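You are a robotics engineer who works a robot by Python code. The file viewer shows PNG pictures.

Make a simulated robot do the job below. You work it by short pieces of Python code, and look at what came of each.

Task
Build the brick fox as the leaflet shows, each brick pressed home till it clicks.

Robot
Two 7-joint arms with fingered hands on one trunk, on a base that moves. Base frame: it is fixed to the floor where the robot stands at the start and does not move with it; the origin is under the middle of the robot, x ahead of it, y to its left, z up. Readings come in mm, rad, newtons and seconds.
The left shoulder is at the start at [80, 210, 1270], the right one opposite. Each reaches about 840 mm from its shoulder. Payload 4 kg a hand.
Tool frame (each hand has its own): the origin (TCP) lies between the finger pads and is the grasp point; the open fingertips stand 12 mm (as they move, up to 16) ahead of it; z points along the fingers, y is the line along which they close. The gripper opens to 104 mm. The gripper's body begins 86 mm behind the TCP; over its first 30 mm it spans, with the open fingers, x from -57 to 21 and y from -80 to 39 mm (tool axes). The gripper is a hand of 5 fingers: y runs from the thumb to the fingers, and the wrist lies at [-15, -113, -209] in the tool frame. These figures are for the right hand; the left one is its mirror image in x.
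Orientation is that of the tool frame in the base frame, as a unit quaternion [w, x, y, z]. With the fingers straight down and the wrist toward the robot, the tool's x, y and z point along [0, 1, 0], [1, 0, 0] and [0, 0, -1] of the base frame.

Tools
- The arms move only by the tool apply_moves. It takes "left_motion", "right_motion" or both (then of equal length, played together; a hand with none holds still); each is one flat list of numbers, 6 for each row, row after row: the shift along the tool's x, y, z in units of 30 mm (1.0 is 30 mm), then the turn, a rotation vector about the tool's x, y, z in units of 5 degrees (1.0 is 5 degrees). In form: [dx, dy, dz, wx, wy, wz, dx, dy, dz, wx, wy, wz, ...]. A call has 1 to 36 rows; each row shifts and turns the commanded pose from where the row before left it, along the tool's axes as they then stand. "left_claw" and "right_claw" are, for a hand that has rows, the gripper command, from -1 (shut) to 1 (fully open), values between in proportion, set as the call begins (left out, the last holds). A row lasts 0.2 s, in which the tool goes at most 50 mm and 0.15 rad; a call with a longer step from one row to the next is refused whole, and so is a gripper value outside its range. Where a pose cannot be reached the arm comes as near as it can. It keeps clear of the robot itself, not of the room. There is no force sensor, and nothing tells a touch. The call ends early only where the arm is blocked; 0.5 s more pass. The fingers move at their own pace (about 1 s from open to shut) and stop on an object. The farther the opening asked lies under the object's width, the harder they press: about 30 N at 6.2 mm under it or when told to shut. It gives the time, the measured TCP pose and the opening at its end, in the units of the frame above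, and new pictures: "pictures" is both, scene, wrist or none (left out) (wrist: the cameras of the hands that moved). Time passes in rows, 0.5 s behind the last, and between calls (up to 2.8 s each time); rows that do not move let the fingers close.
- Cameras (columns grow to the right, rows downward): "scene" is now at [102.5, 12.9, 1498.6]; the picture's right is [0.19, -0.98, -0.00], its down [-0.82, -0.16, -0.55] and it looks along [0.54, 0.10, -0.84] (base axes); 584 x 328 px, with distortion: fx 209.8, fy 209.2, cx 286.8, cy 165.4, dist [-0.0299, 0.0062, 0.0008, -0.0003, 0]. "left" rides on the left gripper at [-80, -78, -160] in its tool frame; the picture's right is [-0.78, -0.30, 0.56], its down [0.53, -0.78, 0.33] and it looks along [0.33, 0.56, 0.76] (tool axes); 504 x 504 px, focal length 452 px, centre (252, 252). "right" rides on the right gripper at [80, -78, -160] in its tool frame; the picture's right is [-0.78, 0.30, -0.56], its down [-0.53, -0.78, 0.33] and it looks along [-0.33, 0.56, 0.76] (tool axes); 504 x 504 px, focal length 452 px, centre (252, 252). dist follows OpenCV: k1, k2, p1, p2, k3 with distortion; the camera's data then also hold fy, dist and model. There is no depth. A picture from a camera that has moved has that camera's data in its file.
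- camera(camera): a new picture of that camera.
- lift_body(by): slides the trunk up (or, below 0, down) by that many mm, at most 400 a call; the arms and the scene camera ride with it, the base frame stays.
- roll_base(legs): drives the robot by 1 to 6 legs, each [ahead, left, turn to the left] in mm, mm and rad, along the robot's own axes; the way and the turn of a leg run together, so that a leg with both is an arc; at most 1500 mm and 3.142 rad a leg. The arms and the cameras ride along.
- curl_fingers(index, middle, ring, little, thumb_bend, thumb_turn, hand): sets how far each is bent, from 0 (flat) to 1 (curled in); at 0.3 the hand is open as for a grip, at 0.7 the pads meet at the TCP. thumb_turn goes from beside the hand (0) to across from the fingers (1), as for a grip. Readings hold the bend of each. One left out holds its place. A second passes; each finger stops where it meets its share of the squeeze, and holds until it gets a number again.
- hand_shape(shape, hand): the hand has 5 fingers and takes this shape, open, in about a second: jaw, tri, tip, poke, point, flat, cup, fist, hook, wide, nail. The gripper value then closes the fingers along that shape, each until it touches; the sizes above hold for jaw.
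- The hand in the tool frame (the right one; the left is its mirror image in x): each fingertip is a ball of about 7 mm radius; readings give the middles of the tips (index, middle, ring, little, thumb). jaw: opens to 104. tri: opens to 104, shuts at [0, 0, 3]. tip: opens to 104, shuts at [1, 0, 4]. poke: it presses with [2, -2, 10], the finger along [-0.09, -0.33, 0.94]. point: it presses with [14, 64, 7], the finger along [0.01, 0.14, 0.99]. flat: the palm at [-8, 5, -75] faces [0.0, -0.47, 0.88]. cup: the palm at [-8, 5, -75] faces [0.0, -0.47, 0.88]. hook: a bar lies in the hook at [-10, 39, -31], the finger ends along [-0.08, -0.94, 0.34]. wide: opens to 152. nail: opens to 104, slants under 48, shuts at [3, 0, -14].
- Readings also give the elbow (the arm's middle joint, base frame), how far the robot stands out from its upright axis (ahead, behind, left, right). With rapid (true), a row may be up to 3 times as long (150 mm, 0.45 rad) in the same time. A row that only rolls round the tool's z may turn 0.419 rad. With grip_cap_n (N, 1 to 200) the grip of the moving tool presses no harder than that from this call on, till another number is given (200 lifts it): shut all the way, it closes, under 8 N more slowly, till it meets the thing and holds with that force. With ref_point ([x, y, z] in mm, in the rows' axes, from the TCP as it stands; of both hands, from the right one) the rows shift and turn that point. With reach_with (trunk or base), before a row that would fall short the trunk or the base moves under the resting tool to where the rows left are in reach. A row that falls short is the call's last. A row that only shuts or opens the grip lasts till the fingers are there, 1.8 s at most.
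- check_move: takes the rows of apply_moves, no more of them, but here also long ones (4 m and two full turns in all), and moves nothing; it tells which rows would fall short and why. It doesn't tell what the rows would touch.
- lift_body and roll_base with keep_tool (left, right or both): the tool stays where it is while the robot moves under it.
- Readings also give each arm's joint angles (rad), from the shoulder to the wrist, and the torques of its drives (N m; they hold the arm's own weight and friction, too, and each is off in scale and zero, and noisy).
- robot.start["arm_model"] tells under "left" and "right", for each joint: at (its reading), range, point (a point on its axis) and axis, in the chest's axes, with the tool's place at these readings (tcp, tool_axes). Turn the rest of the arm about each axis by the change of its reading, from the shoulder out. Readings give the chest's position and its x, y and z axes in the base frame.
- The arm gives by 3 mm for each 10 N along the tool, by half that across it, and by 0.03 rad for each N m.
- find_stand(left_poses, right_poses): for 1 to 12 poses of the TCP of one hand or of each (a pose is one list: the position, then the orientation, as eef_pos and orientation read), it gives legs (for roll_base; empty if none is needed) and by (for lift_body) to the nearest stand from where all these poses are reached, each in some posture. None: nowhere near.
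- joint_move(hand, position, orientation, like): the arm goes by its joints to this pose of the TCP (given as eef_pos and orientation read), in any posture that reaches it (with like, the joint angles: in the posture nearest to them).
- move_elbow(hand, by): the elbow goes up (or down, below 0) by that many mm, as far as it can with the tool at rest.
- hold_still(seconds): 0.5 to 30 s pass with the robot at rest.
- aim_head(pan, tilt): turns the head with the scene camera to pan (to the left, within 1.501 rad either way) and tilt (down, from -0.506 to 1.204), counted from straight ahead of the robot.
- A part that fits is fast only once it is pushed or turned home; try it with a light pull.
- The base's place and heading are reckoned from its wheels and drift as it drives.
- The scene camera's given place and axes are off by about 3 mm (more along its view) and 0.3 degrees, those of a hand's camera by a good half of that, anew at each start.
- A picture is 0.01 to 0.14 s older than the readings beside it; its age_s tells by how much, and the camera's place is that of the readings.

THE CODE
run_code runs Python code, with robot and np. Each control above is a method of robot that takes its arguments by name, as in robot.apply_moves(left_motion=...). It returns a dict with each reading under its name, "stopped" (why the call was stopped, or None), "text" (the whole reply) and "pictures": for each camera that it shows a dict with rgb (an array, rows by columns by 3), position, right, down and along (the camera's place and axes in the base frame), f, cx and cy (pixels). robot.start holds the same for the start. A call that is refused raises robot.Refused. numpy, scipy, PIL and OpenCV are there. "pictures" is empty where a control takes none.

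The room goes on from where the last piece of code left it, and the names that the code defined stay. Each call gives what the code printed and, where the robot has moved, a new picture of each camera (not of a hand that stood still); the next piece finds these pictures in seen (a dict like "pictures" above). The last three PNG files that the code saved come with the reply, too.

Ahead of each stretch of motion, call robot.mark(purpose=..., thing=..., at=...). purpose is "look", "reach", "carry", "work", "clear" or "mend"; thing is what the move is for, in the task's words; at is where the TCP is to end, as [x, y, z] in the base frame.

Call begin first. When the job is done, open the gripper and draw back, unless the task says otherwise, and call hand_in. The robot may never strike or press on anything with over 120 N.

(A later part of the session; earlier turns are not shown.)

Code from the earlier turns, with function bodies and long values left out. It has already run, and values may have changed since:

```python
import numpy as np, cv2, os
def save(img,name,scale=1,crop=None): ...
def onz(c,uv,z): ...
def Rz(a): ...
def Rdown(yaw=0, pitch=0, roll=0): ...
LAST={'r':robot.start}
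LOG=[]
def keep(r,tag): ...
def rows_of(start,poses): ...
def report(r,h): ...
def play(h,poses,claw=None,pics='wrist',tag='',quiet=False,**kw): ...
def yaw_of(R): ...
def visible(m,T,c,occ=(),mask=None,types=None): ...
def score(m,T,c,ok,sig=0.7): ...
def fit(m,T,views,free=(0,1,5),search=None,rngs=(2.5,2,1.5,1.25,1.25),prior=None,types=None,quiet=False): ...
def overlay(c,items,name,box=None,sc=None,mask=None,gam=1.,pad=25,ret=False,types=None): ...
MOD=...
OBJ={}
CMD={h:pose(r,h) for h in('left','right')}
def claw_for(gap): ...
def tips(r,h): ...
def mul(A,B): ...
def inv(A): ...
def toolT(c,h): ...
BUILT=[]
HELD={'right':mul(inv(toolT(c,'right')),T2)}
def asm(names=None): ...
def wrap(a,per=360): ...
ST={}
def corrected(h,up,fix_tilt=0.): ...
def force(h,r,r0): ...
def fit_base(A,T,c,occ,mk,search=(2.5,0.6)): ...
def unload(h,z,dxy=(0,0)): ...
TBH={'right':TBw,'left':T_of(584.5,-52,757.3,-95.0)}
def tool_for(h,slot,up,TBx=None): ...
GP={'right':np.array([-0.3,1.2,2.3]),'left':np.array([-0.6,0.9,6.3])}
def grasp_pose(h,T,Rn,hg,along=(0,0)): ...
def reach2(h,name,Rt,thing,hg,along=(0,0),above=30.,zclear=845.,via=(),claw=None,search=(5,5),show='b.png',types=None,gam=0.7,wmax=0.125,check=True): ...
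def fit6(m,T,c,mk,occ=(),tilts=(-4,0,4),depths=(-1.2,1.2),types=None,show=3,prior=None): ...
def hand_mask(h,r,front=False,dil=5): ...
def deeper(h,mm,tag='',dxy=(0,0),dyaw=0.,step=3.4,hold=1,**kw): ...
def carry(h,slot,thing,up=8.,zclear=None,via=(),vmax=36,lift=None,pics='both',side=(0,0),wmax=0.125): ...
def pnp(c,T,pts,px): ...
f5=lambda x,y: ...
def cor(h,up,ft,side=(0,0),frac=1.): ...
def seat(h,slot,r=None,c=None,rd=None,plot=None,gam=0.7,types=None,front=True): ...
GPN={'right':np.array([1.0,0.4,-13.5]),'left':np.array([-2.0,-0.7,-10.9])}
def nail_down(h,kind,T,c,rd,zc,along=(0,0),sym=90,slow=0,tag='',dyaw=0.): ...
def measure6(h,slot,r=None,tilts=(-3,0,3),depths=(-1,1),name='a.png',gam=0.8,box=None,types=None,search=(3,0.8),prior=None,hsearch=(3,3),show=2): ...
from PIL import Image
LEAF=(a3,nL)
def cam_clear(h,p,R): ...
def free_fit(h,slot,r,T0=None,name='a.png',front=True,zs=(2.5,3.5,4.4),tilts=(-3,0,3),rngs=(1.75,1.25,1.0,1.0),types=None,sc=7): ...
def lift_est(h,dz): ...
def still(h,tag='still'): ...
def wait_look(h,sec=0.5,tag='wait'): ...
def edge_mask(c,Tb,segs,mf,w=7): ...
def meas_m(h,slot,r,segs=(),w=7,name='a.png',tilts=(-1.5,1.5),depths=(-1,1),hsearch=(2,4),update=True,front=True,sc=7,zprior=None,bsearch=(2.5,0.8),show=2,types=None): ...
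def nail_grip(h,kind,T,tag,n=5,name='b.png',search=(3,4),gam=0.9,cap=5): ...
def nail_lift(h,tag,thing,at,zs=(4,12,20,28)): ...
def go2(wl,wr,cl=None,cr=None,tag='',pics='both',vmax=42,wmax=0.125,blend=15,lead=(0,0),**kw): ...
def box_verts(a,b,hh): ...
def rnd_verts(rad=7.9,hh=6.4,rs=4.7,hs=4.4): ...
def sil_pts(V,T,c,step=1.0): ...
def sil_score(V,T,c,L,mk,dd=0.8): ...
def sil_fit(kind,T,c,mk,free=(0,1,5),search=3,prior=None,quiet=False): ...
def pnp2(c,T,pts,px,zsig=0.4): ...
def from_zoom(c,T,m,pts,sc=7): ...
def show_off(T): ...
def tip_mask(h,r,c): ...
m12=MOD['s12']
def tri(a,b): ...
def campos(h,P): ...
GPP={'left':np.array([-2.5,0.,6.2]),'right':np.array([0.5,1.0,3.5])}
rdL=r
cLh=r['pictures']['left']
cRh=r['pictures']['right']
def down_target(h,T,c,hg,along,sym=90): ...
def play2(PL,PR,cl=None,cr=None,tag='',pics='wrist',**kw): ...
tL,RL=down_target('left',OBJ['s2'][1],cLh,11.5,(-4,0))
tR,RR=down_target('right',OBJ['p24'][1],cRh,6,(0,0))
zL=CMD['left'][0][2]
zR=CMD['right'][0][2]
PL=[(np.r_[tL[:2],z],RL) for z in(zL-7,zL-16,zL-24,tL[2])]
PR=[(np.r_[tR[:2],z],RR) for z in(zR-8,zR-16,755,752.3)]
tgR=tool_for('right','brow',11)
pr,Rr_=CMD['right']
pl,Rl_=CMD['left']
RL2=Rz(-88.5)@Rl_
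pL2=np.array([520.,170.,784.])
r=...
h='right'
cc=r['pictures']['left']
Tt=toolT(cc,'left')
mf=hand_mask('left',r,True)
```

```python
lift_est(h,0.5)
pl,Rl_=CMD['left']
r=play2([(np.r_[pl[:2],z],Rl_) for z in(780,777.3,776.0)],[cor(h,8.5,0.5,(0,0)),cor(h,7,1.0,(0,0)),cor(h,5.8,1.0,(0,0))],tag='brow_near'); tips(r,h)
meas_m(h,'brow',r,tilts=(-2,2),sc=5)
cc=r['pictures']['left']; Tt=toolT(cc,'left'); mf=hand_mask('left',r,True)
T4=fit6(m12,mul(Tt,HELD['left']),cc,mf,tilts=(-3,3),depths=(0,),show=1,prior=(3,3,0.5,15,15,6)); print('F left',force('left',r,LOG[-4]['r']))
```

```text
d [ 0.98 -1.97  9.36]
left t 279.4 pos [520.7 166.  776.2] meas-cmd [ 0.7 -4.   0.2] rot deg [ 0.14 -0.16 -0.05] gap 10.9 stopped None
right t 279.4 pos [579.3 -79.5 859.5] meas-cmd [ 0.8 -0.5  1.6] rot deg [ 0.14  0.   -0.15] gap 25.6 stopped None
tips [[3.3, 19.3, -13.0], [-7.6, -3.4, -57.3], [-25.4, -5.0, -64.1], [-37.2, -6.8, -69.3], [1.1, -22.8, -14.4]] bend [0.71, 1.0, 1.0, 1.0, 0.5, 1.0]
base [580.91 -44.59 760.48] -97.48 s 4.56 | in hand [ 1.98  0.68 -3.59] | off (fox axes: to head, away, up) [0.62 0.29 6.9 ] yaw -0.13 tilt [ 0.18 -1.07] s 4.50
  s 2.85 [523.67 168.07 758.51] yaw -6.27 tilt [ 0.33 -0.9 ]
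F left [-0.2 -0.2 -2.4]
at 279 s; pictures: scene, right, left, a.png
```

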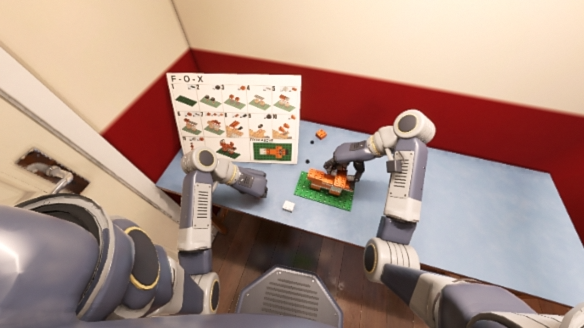

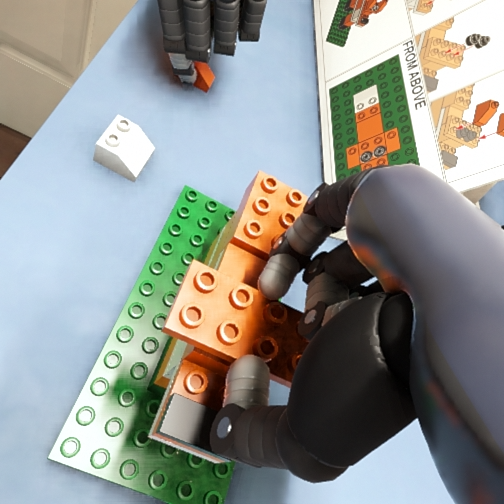

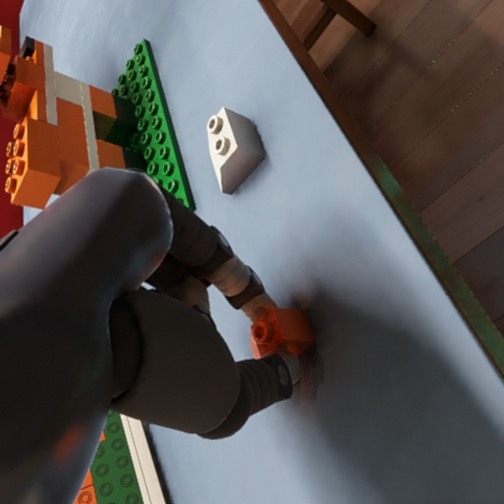

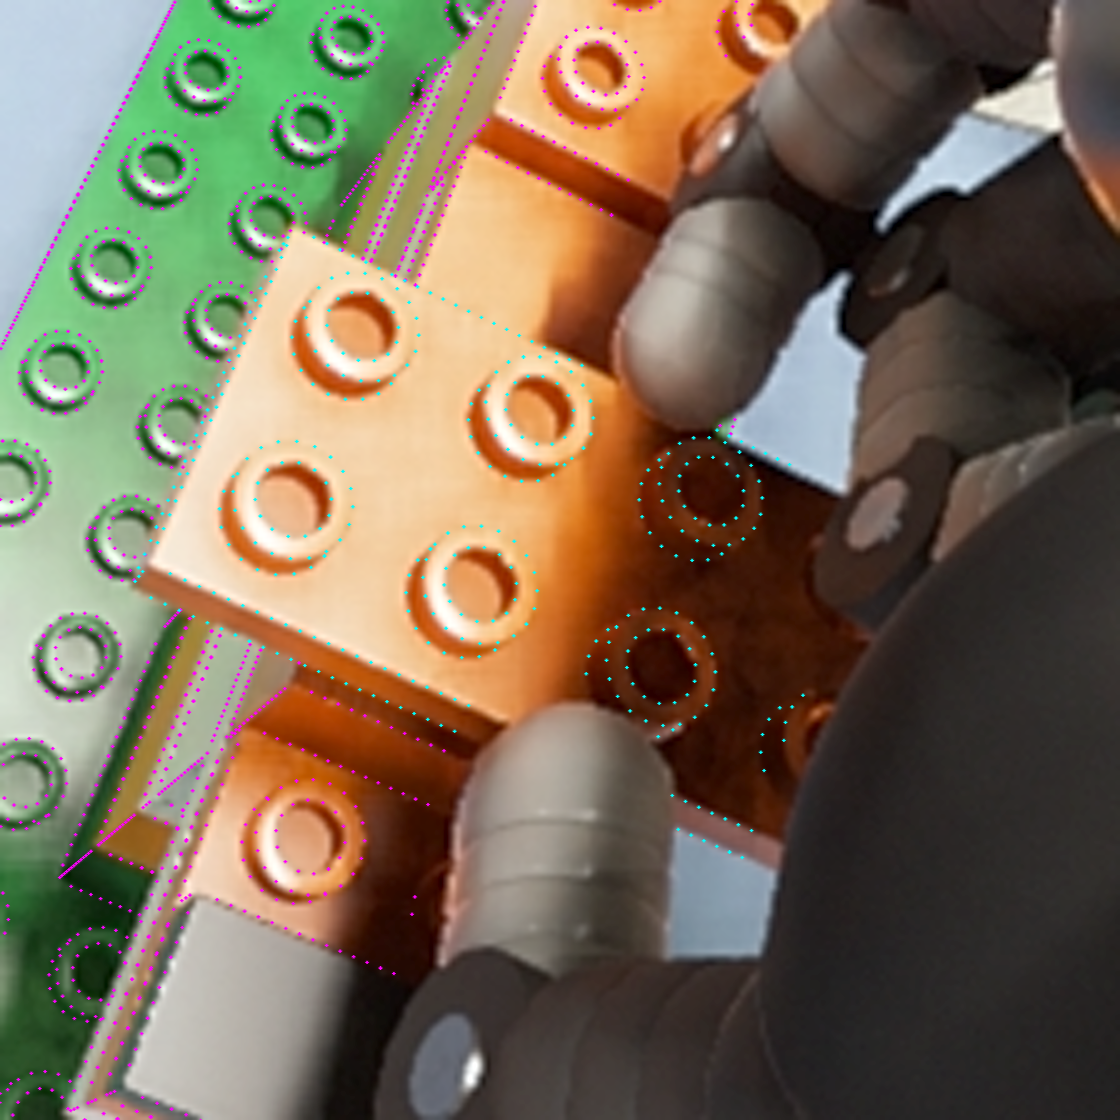

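```python
lift_est(h,0.6)
robot.mark(purpose='work',thing='orange 2x4 plate (brow)',at=corrected(h,0)[0].tolist())
ST['r0']=LAST['r']; pl,Rl_=CMD['left']
r=play2([(pl+[0,0,z],Rl_) for z in(0,0,0.5,8,22,34)],[cor(h,u,0.6,(0,0)) for u in(6.2,4.8,3.5,2.0,0.8)],cl=claw_for(32),tag='brow_touch'); tips(r,h); print('F',force(h,r,ST['r0']))
meas_m(h,'brow',r,tilts=(-2,2),sc=5); seat(h,'brow',r)
cc=r['pictures']['left']; OBJ['s2'][1]=fit(m12,(np.array([523.7,168,757.2]),Rz(-6.3)),[(cc,(),hand_mask('left',r))],search=(4,5))
overlay(cc,[tuple(OBJ['s2'])],'b.png',pad=45,gam=0.7)
```

```text
d [ 0.   -0.92  7.49]
left t 281.6 pos [521.2 169.7 807.6] meas-cmd [ 1.2 -0.3 -2.4] rot deg [ 0.28  0.06 -0.15] gap 31.2 stopped None
right t 281.6 pos [578.8 -76.6 854.1] meas-cmd [0.4 1.5 2.9] rot deg [ 0.05 -0.16 -0.26] gap 25.7 stopped None
tips [[3.3, 19.3, -13.0], [-7.6, -3.4, -57.3], [-25.4, -5.0, -64.1], [-37.2, -6.8, -69.3], [1.1, -22.8, -14.4]] bend [0.71, 1.0, 1.0, 1.0, 0.5, 1.0]
F [-1.   1.5 -4. ]
base [581.11 -42.61 760.47] -97.26 s 4.70 | in hand [ 1.92  0.69 -3.86] | off (fox axes: to head, away, up) [-0.22  0.08  2.54] yaw 0.00 tilt [0.75 0.63] s 4.41
seat brow dz scan 3.00 fit 3.00 score 4.35 | with tilt 2.89 [0.35 0.63] | base [581.11 -42.61 760.46] -97.26 [0.13 0.1 ] s 4.66
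fit [522.87 169.25 757.2 ] yaw -6.64 tilt [-0.  0.] n 194 med 0.19
at 282 s; pictures: scene, right, left, a.png, b.png
```

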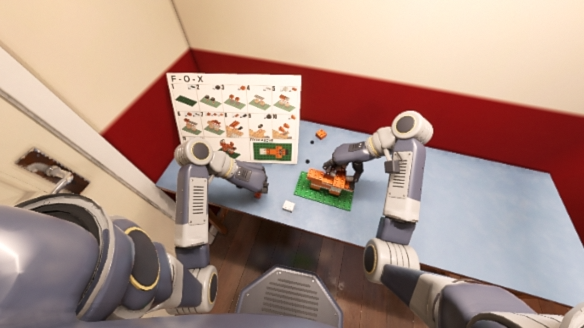

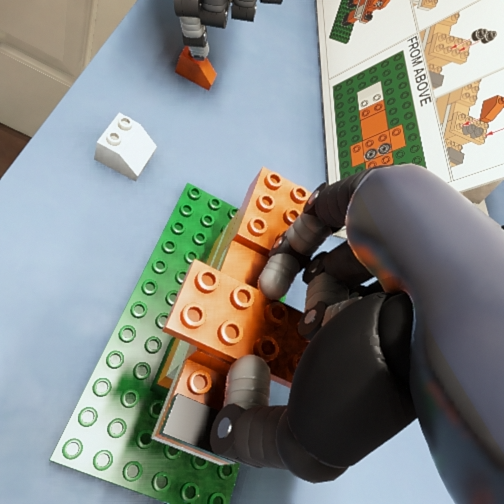

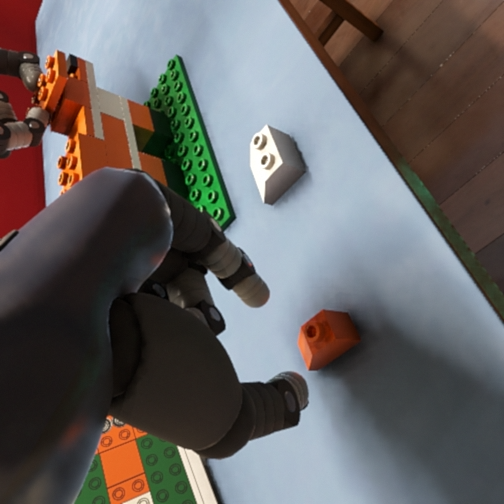

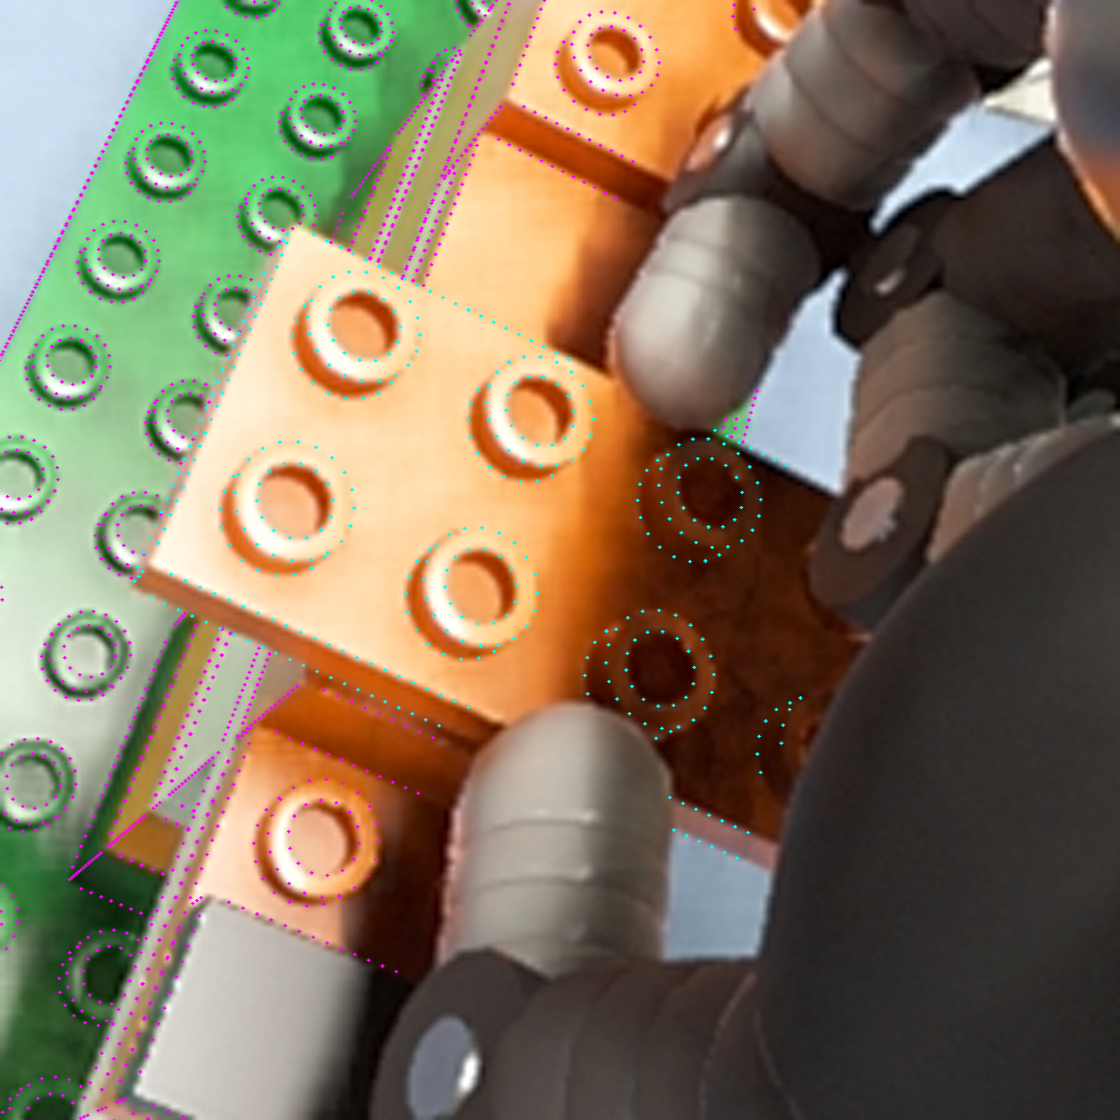

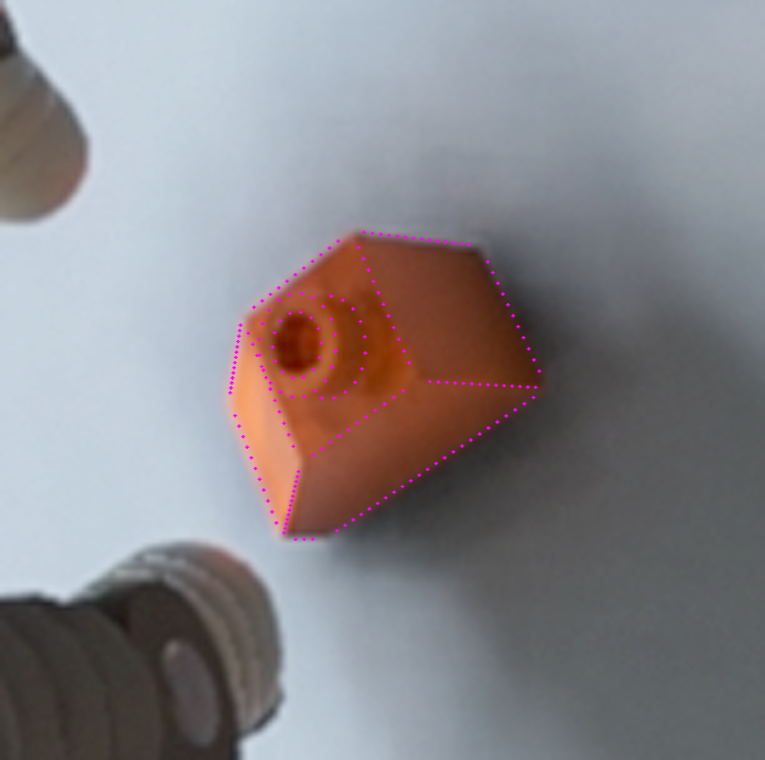

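```python
r=deeper(h,18,tag='brow_press',dxy=(0,-0.3),grip_cap_n=25)
seat(h,'brow',r,plot='a.png')
cc=robot.camera(camera='left')['pictures']['left']; save((255*(cc['rgb']/255.)**0.7).astype(np.uint8),'b.png',6,(0,20,190,210))
```

```text
right t 283.5 pos [580.8 -78.6 842.2] meas-cmd [ 2.4 -0.2  9. ] rot deg [ 0.47 -0.77 -0.19] gap 26.1 stopped None
tips [[12.9, 20.0, -13.5], [-9.1, -1.9, -59.3], [-25.4, -4.4, -64.5], [-37.1, -5.1, -69.2], [2.3, -20.5, -16.6]] bend [0.71, 1.0, 1.0, 1.0, 0.5, 1.0]
F [ -5.3   0.5 -18.1]
seat brow dz scan -2.00 fit -2.09 score 2.13 | with tilt -1.75 [-0.63 -1.46] | base [579.88 -43.16 760.29] -95.73 [-0.04 -0.14] s 2.00
at 283 s; pictures: scene, right, a.png, b.png
```

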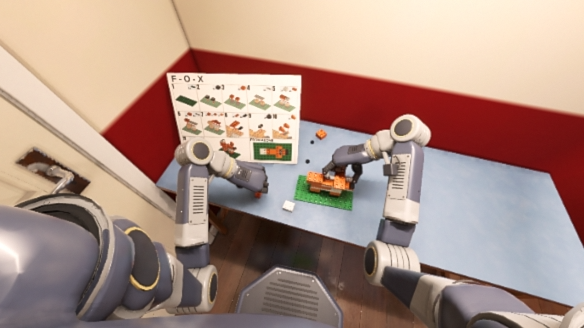

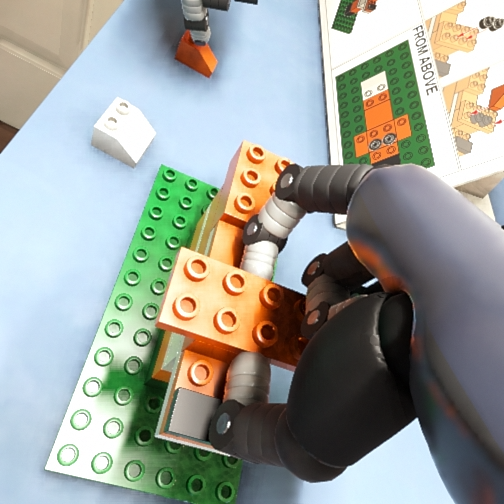

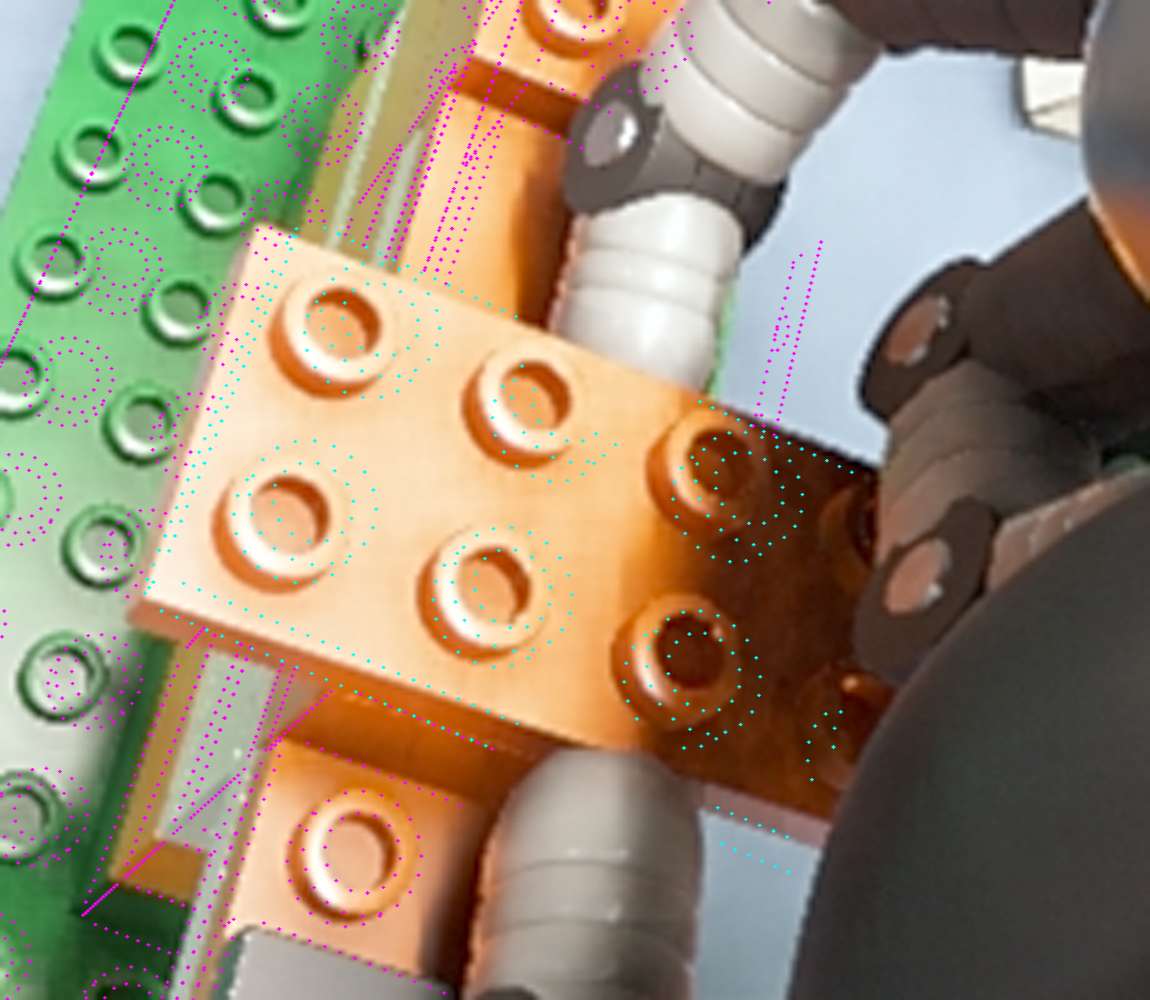

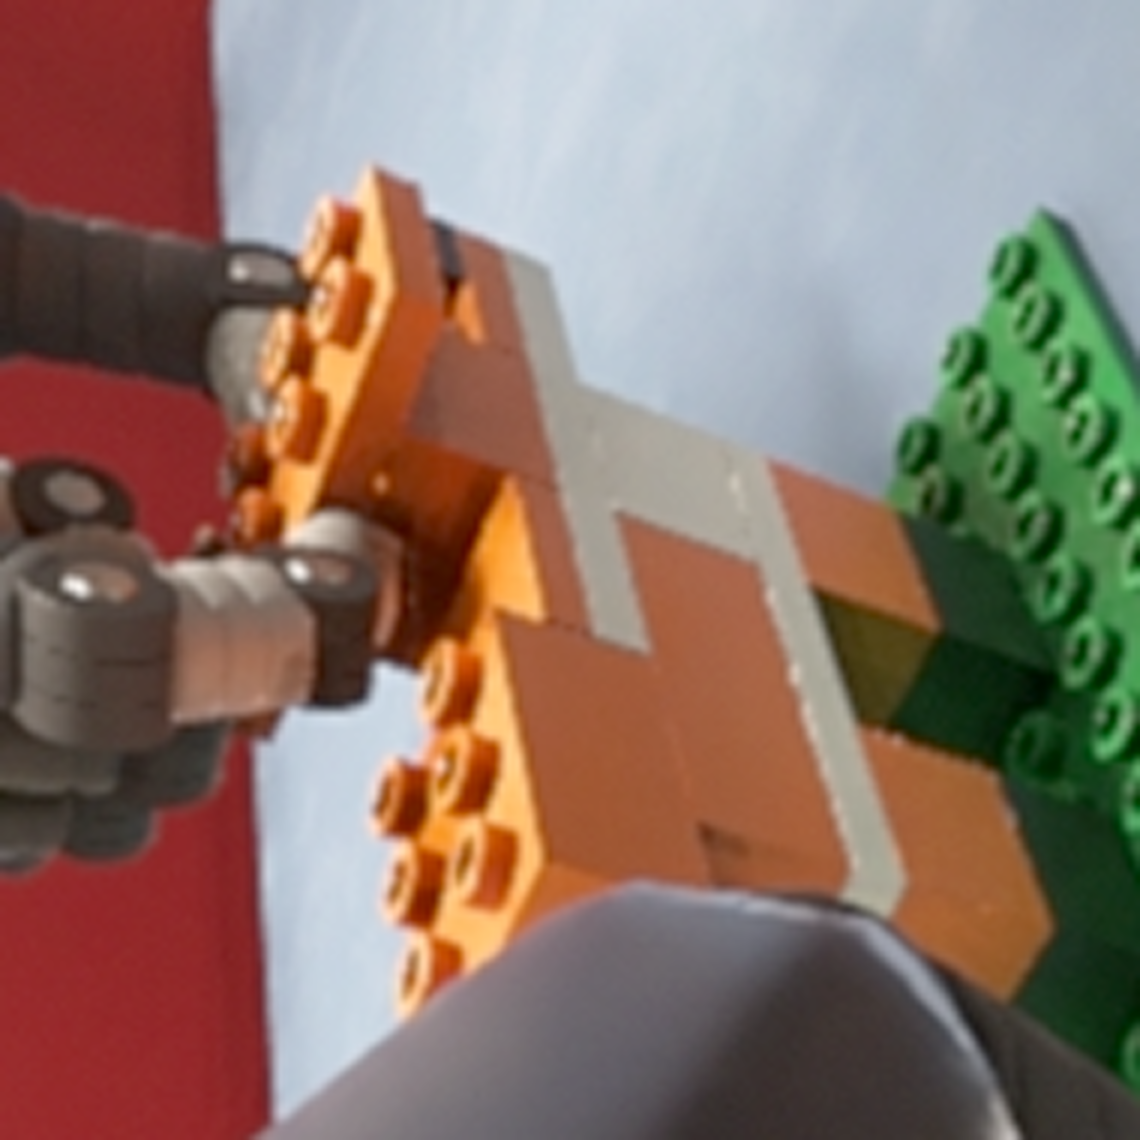

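```python
c=r['pictures'][h]; mk=hand_mask(h,r).copy(); cv2.line(mk,(260,270),(290,180),1,44); cv2.line(mk,(290,180),(370,190),1,50)
A=asm(BUILT+['brow']); best=None
for yw in(-90,-91.5,-93,-94.5):
    T0=(np.array([575.,-43.5,760.4]),Rz(yw)); Tb,s=fit_base(A,T0,c,[],mk,(4,1.0))
    print(np.round(Tb[0],1),round(yaw_of(Tb[1]),2),round(s,2))
    if best is None or s>best[0]: best=(s,Tb)
ST['TBright']=best[1]
seat(h,'brow',r,plot='a.png')
```

```text
[574.9 -41.9 760.2] -90.98 4.23
[574.9 -41.9 760.2] -90.98 4.23
[574.9 -41.9 760.2] -90.98 4.23
[575.3 -41.7 759.2] -91.42 4.0
seat brow dz scan -0.50 fit -0.50 score 4.66 | with tilt -0.50 [0.24 0.2 ] | base [574.61 -41.53 759.6 ] -90.98 [0.14 0.38] s 4.27
at 283 s; pictures: a.png
```

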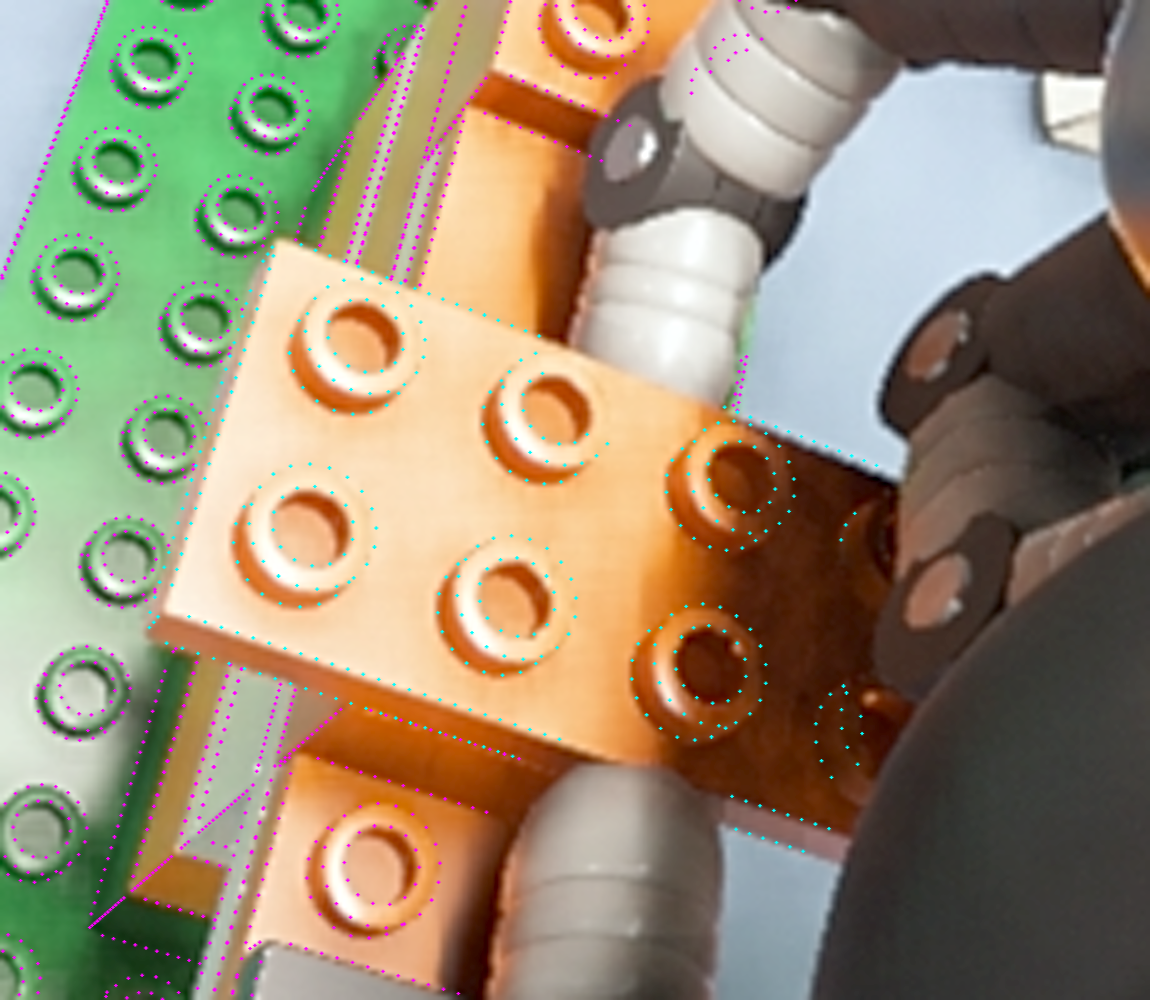

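```python
p,R=CMD[h]
robot.mark(purpose='clear',thing='orange 2x4 plate (brow)',at=[p[0],p[1],882])
unload(h,844.0)
p,R=CMD[h]
r=play(h,[(p+[0,0,z],R) for z in(0.5,1,2,8,20,32,38)],claw=claw_for(39),tag='brow_open'); tips(r,h)
BUILT.append('brow')
c=r['pictures'][h]; Tb,s=fit_base(asm(),ST['TBright'],c,[],hand_mask(h,r),(5,2.0)); ST['TBright']=Tb; print(np.round(Tb[0],1),yaw_of(Tb[1]),s)
seat(h,'brow',r,plot='a.png',front=False)
cc=robot.camera(camera='left')['pictures']['left']; save((255*(cc['rgb']/255.)**0.7).astype(np.uint8),'b.png',6,(0,20,190,210))
```

```text
right t 286.9 pos [577.  -78.8 881.4] meas-cmd [-1.4 -0.4 -0.6] rot deg [ 0.07 -0.04 -0.15] gap 39.7 stopped None
tips [[1.2, 26.8, -13.8], [-8.7, -3.5, -47.2], [-25.8, -7.7, -55.2], [-35.4, -9.2, -61.9], [1.4, -28.1, -14.8]] bend [0.65, 0.93, 0.95, 0.96, 0.44, 1.0]
[568.6 -41.5 761.6] -87.23443624687283 4.247536974563562
seat brow dz scan -0.25 fit -0.22 score 4.51 | with tilt -0.14 [0.64 0.79] | base [568.42 -40.54 760.26] -87.25 [0.21 0.35] s 4.43
at 287 s; pictures: scene, right, a.png, b.png
```

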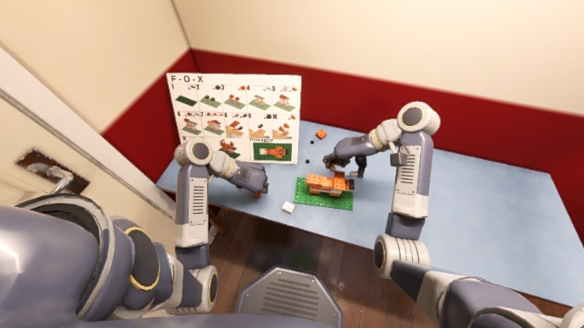

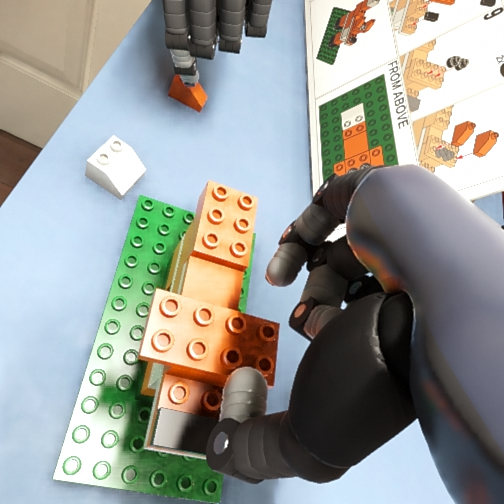

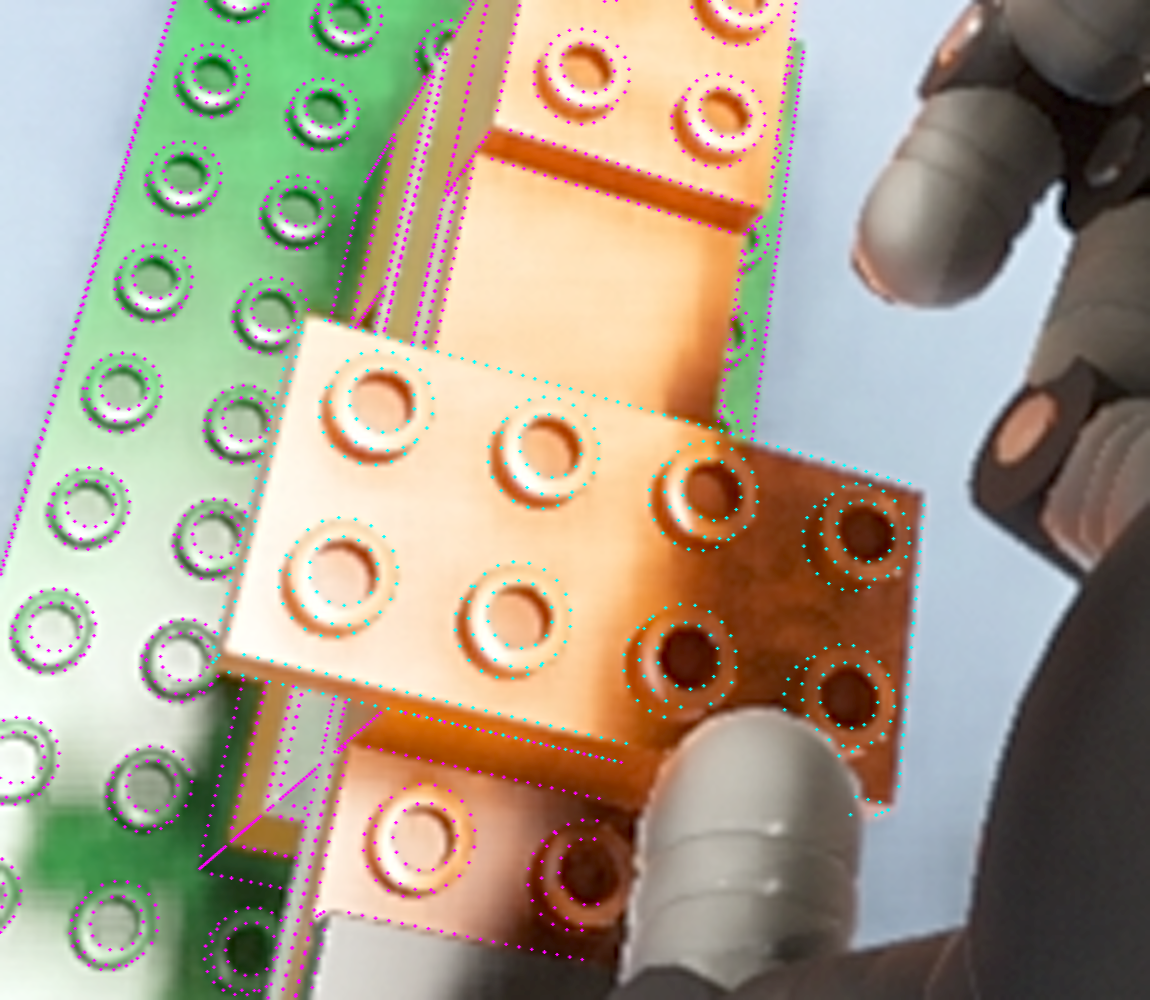

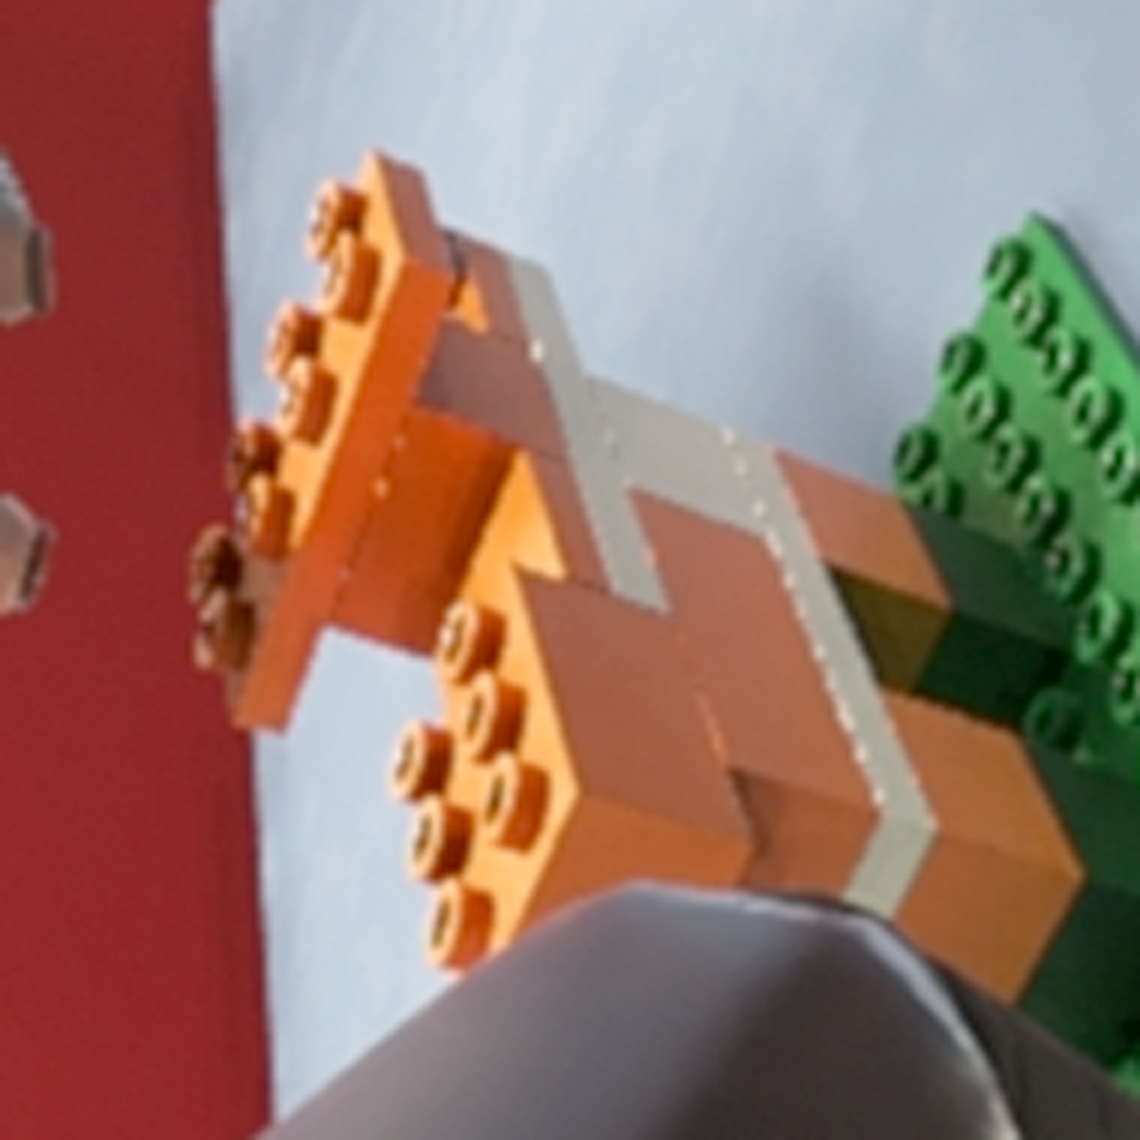

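```python
def multi_fit(m,xy,z,c,mk,yaws,spread=6):
    best=None
    for yw in yaws:
        T=fit(m,(np.array([xy[0],xy[1],z]),Rz(yw)),[(c,(),mk)],search=(spread,5),quiet=True)
        s=score(m,T,c,visible(m,T,c,(),mk))
        if best is None or s>best[0]: best=(s,T)
    print('best %.2f'%best[0],np.round(best[1][0],1),'%.1f'%yaw_of(best[1][1])); return best[1]
xy=onz(c,(116,168),768)[:2]; print(xy)
T=multi_fit(MOD['s22'],xy,760.2,c,None,range(-50,21,10)); OBJ['s22'][1]=T
T2=multi_fit(MOD['s12'],onz(c,(187,95),768)[:2],760.2,c,None,(-7,)); 
overlay(c,[(MOD['s22'],T),(MOD['s12'],T2),(asm(),ST['TBright'])],'a.png',box=(60,60,260,260),sc=5,gam=1.2)
ST['TB82']=ST['TBright']
for nm in('e1','e2'):
    P=OBJ[nm][1][0]
    for yw in(20,45,60,80):
        R=Rdown(yw); p=np.r_[P[:2],752]
        pts=[(24,65,-40),(24,65,-100),(0,60,-30),(24,39,-116),(24,-68,-60),(80,-78,-160)]
        out=[]
        for dz in(0,25,60):
            W=np.array([p+[0,0,dz]+R@np.array(q,float) for q in pts])
            # distance to leaflet sheet (half plane y beyond its right edge)
            a3=LEAF[0]; e=np.array([809,80,1026.])-a3; e/=np.linalg.norm(e); side=np.cross(LEAF[1],e); side*=np.sign(side[1])
            u=(W-a3)@side; w=(W-a3)@LEAF[1]
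            out.append(np.round(np.where(u>0,np.abs(w),np.hypot(u,w)).min()))
        print(nm,yw,out)
```

```text
[494.11982032  66.74586378]
best 4.15 [494.6  66.2 760.2] -17.3
best 3.47 [525.8 173.6 760.2] -6.4
e1 20 [np.float64(11.0), np.float64(10.0), np.float64(7.0)]
e1 45 [np.float64(4.0), np.float64(8.0), np.float64(4.0)]
e1 60 [np.float64(11.0), np.float64(6.0), np.float64(8.0)]
e1 80 [np.float64(3.0), np.float64(9.0), np.float64(8.0)]
e2 20 [np.float64(49.0), np.float64(47.0), np.float64(51.0)]
e2 45 [np.float64(62.0), np.float64(51.0), np.float64(35.0)]
e2 60 [np.float64(52.0), np.float64(40.0), np.float64(24.0)]
e2 80 [np.float64(39.0), np.float64(27.0), np.float64(14.0)]
at 287 s; pictures: a.png
```

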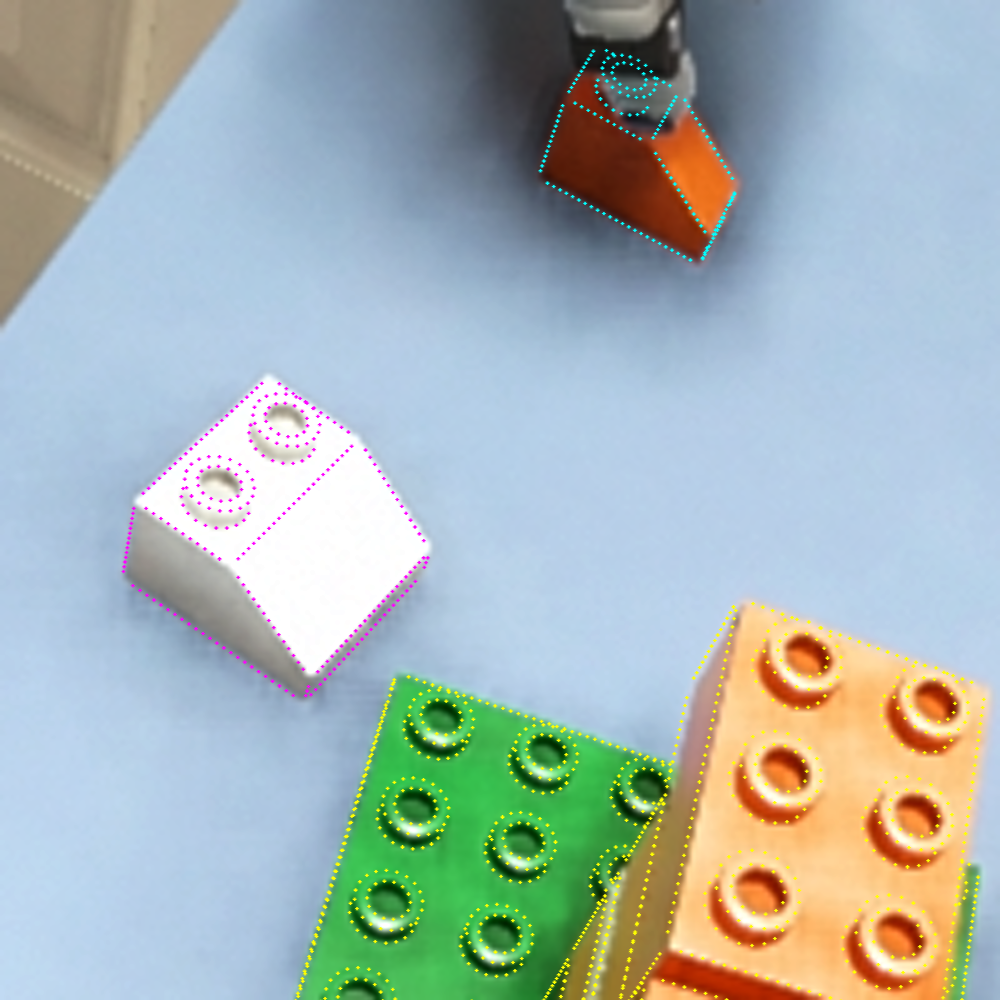

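```python
idx=[i for i,e in enumerate(LOG) if e['cam']=='right' and e['tag'] in('brow_hover','brow_near','brow_press','brow_open')]
ims=[cv2.resize(LOG[i]['c']['rgb'][130:260,374:504],None,fx=4,fy=4,interpolation=cv2.INTER_CUBIC) for i in idx]
Image.fromarray(np.vstack([np.hstack(ims[:2]),np.hstack(ims[2:])])).save('a.png')
for i in idx[:2]:
    for uv in[(490,197),(500,215),(475,195)]: print(i,uv,np.round(onz(LOG[i]['c'],uv,760)))
save(seen['scene']['rgb'],'b.png',8,(260,60,380,180))
```

```text
190 (490, 197) [915. 244. 760.]
190 (500, 215) [931. 225. 760.]
190 (475, 195) [887. 231. 760.]
192 (490, 197) [869. 203. 760.]
192 (500, 215) [880. 183. 760.]
192 (475, 195) [847. 195. 760.]
at 287 s; pictures: a.png, b.png
```

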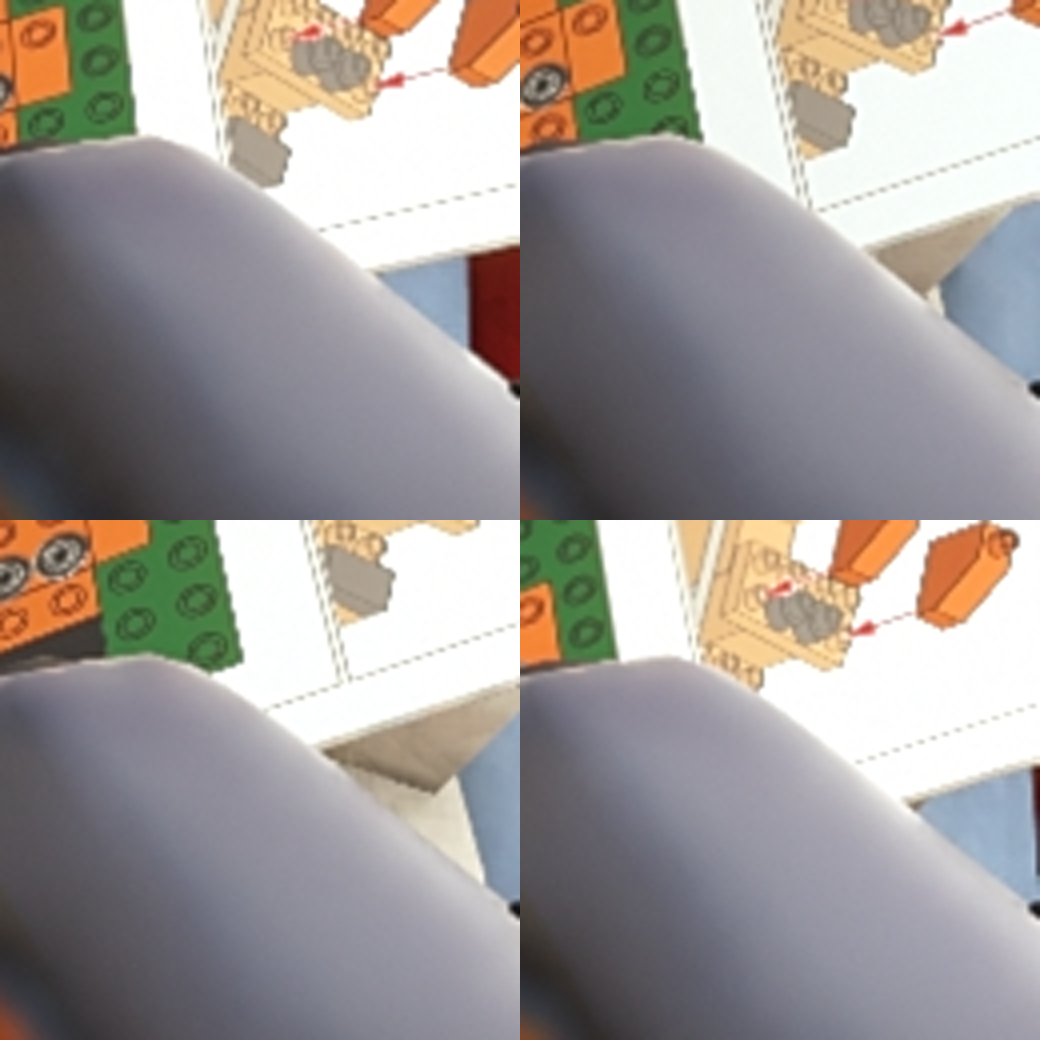

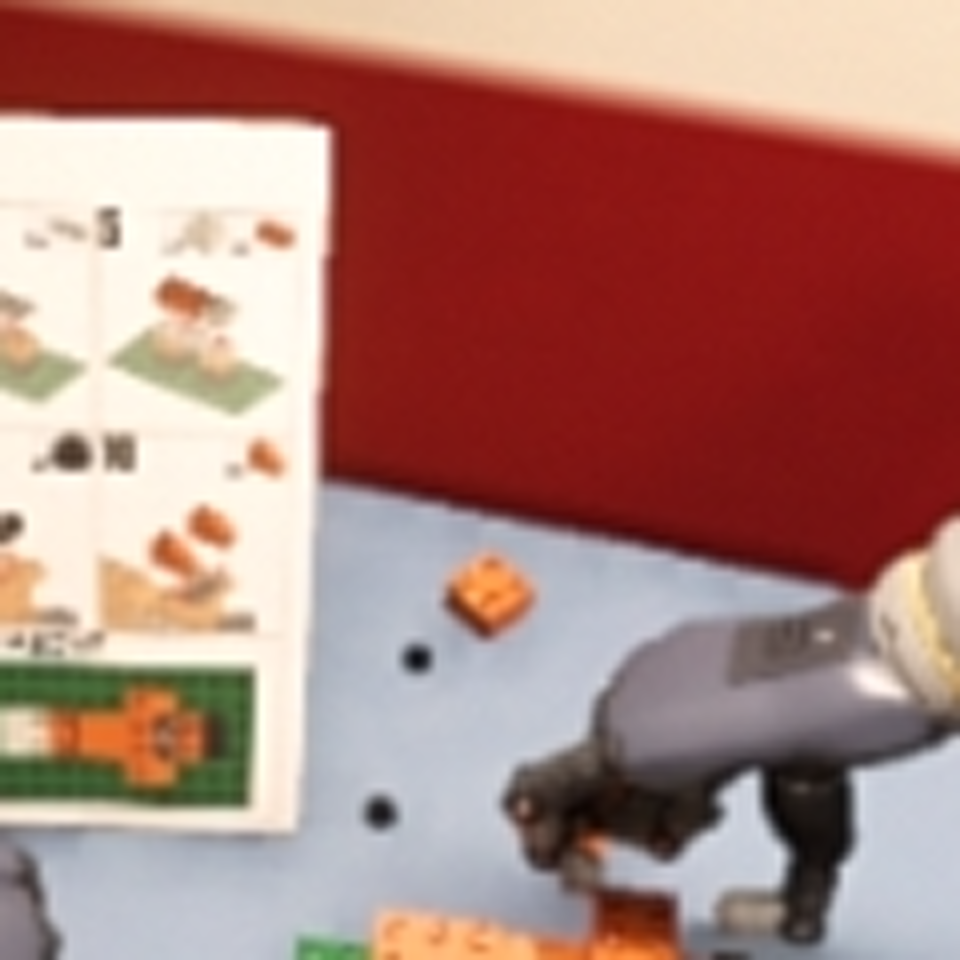

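```python
h='right'; GP['right']=GPN['right']=np.array([1.7,0.7,-13.5])
mR=MOD['rnd']; Rt=Rdown(50)
OBJ['e2'][1]=(np.array([783.0,21.5,760.2]),np.eye(3))
r,c,T=reach2(h,'e2',Rt,'black round plate (eye)',6,above=22,zclear=860,via=[((660,-75,880),Rdown(65)),((765,-15,812),Rt)],claw=claw_for(26),search=(6,0.01),gam=0.6)
rd=r; tips(r,h)
T2=sil_fit('rnd',T,c,hand_mask(h,r),free=(0,1))
```

```text
right t 290.2 pos [783.4  20.4 776.1] meas-cmd [-0.5  0.5  1.4] rot deg [-0.04 -0.11  0.12] gap 26.8 stopped None
fit [783.1   23.32 760.2 ] yaw -13.58 tilt [-0.  0.] n 95 med 0.21
tips [[1.8, 20.7, -14.2], [-8.7, -3.5, -47.2], [-25.0, -7.2, -56.4], [-35.7, -7.8, -62.2], [1.9, -20.7, -15.7]] bend [0.71, 0.93, 0.95, 0.96, 0.5, 1.0]
sil [783.48  22.95 760.2 ] yaw -13.58 tilt [-0.  0.] s 1.560
at 290 s; pictures: scene, right, b.png
```

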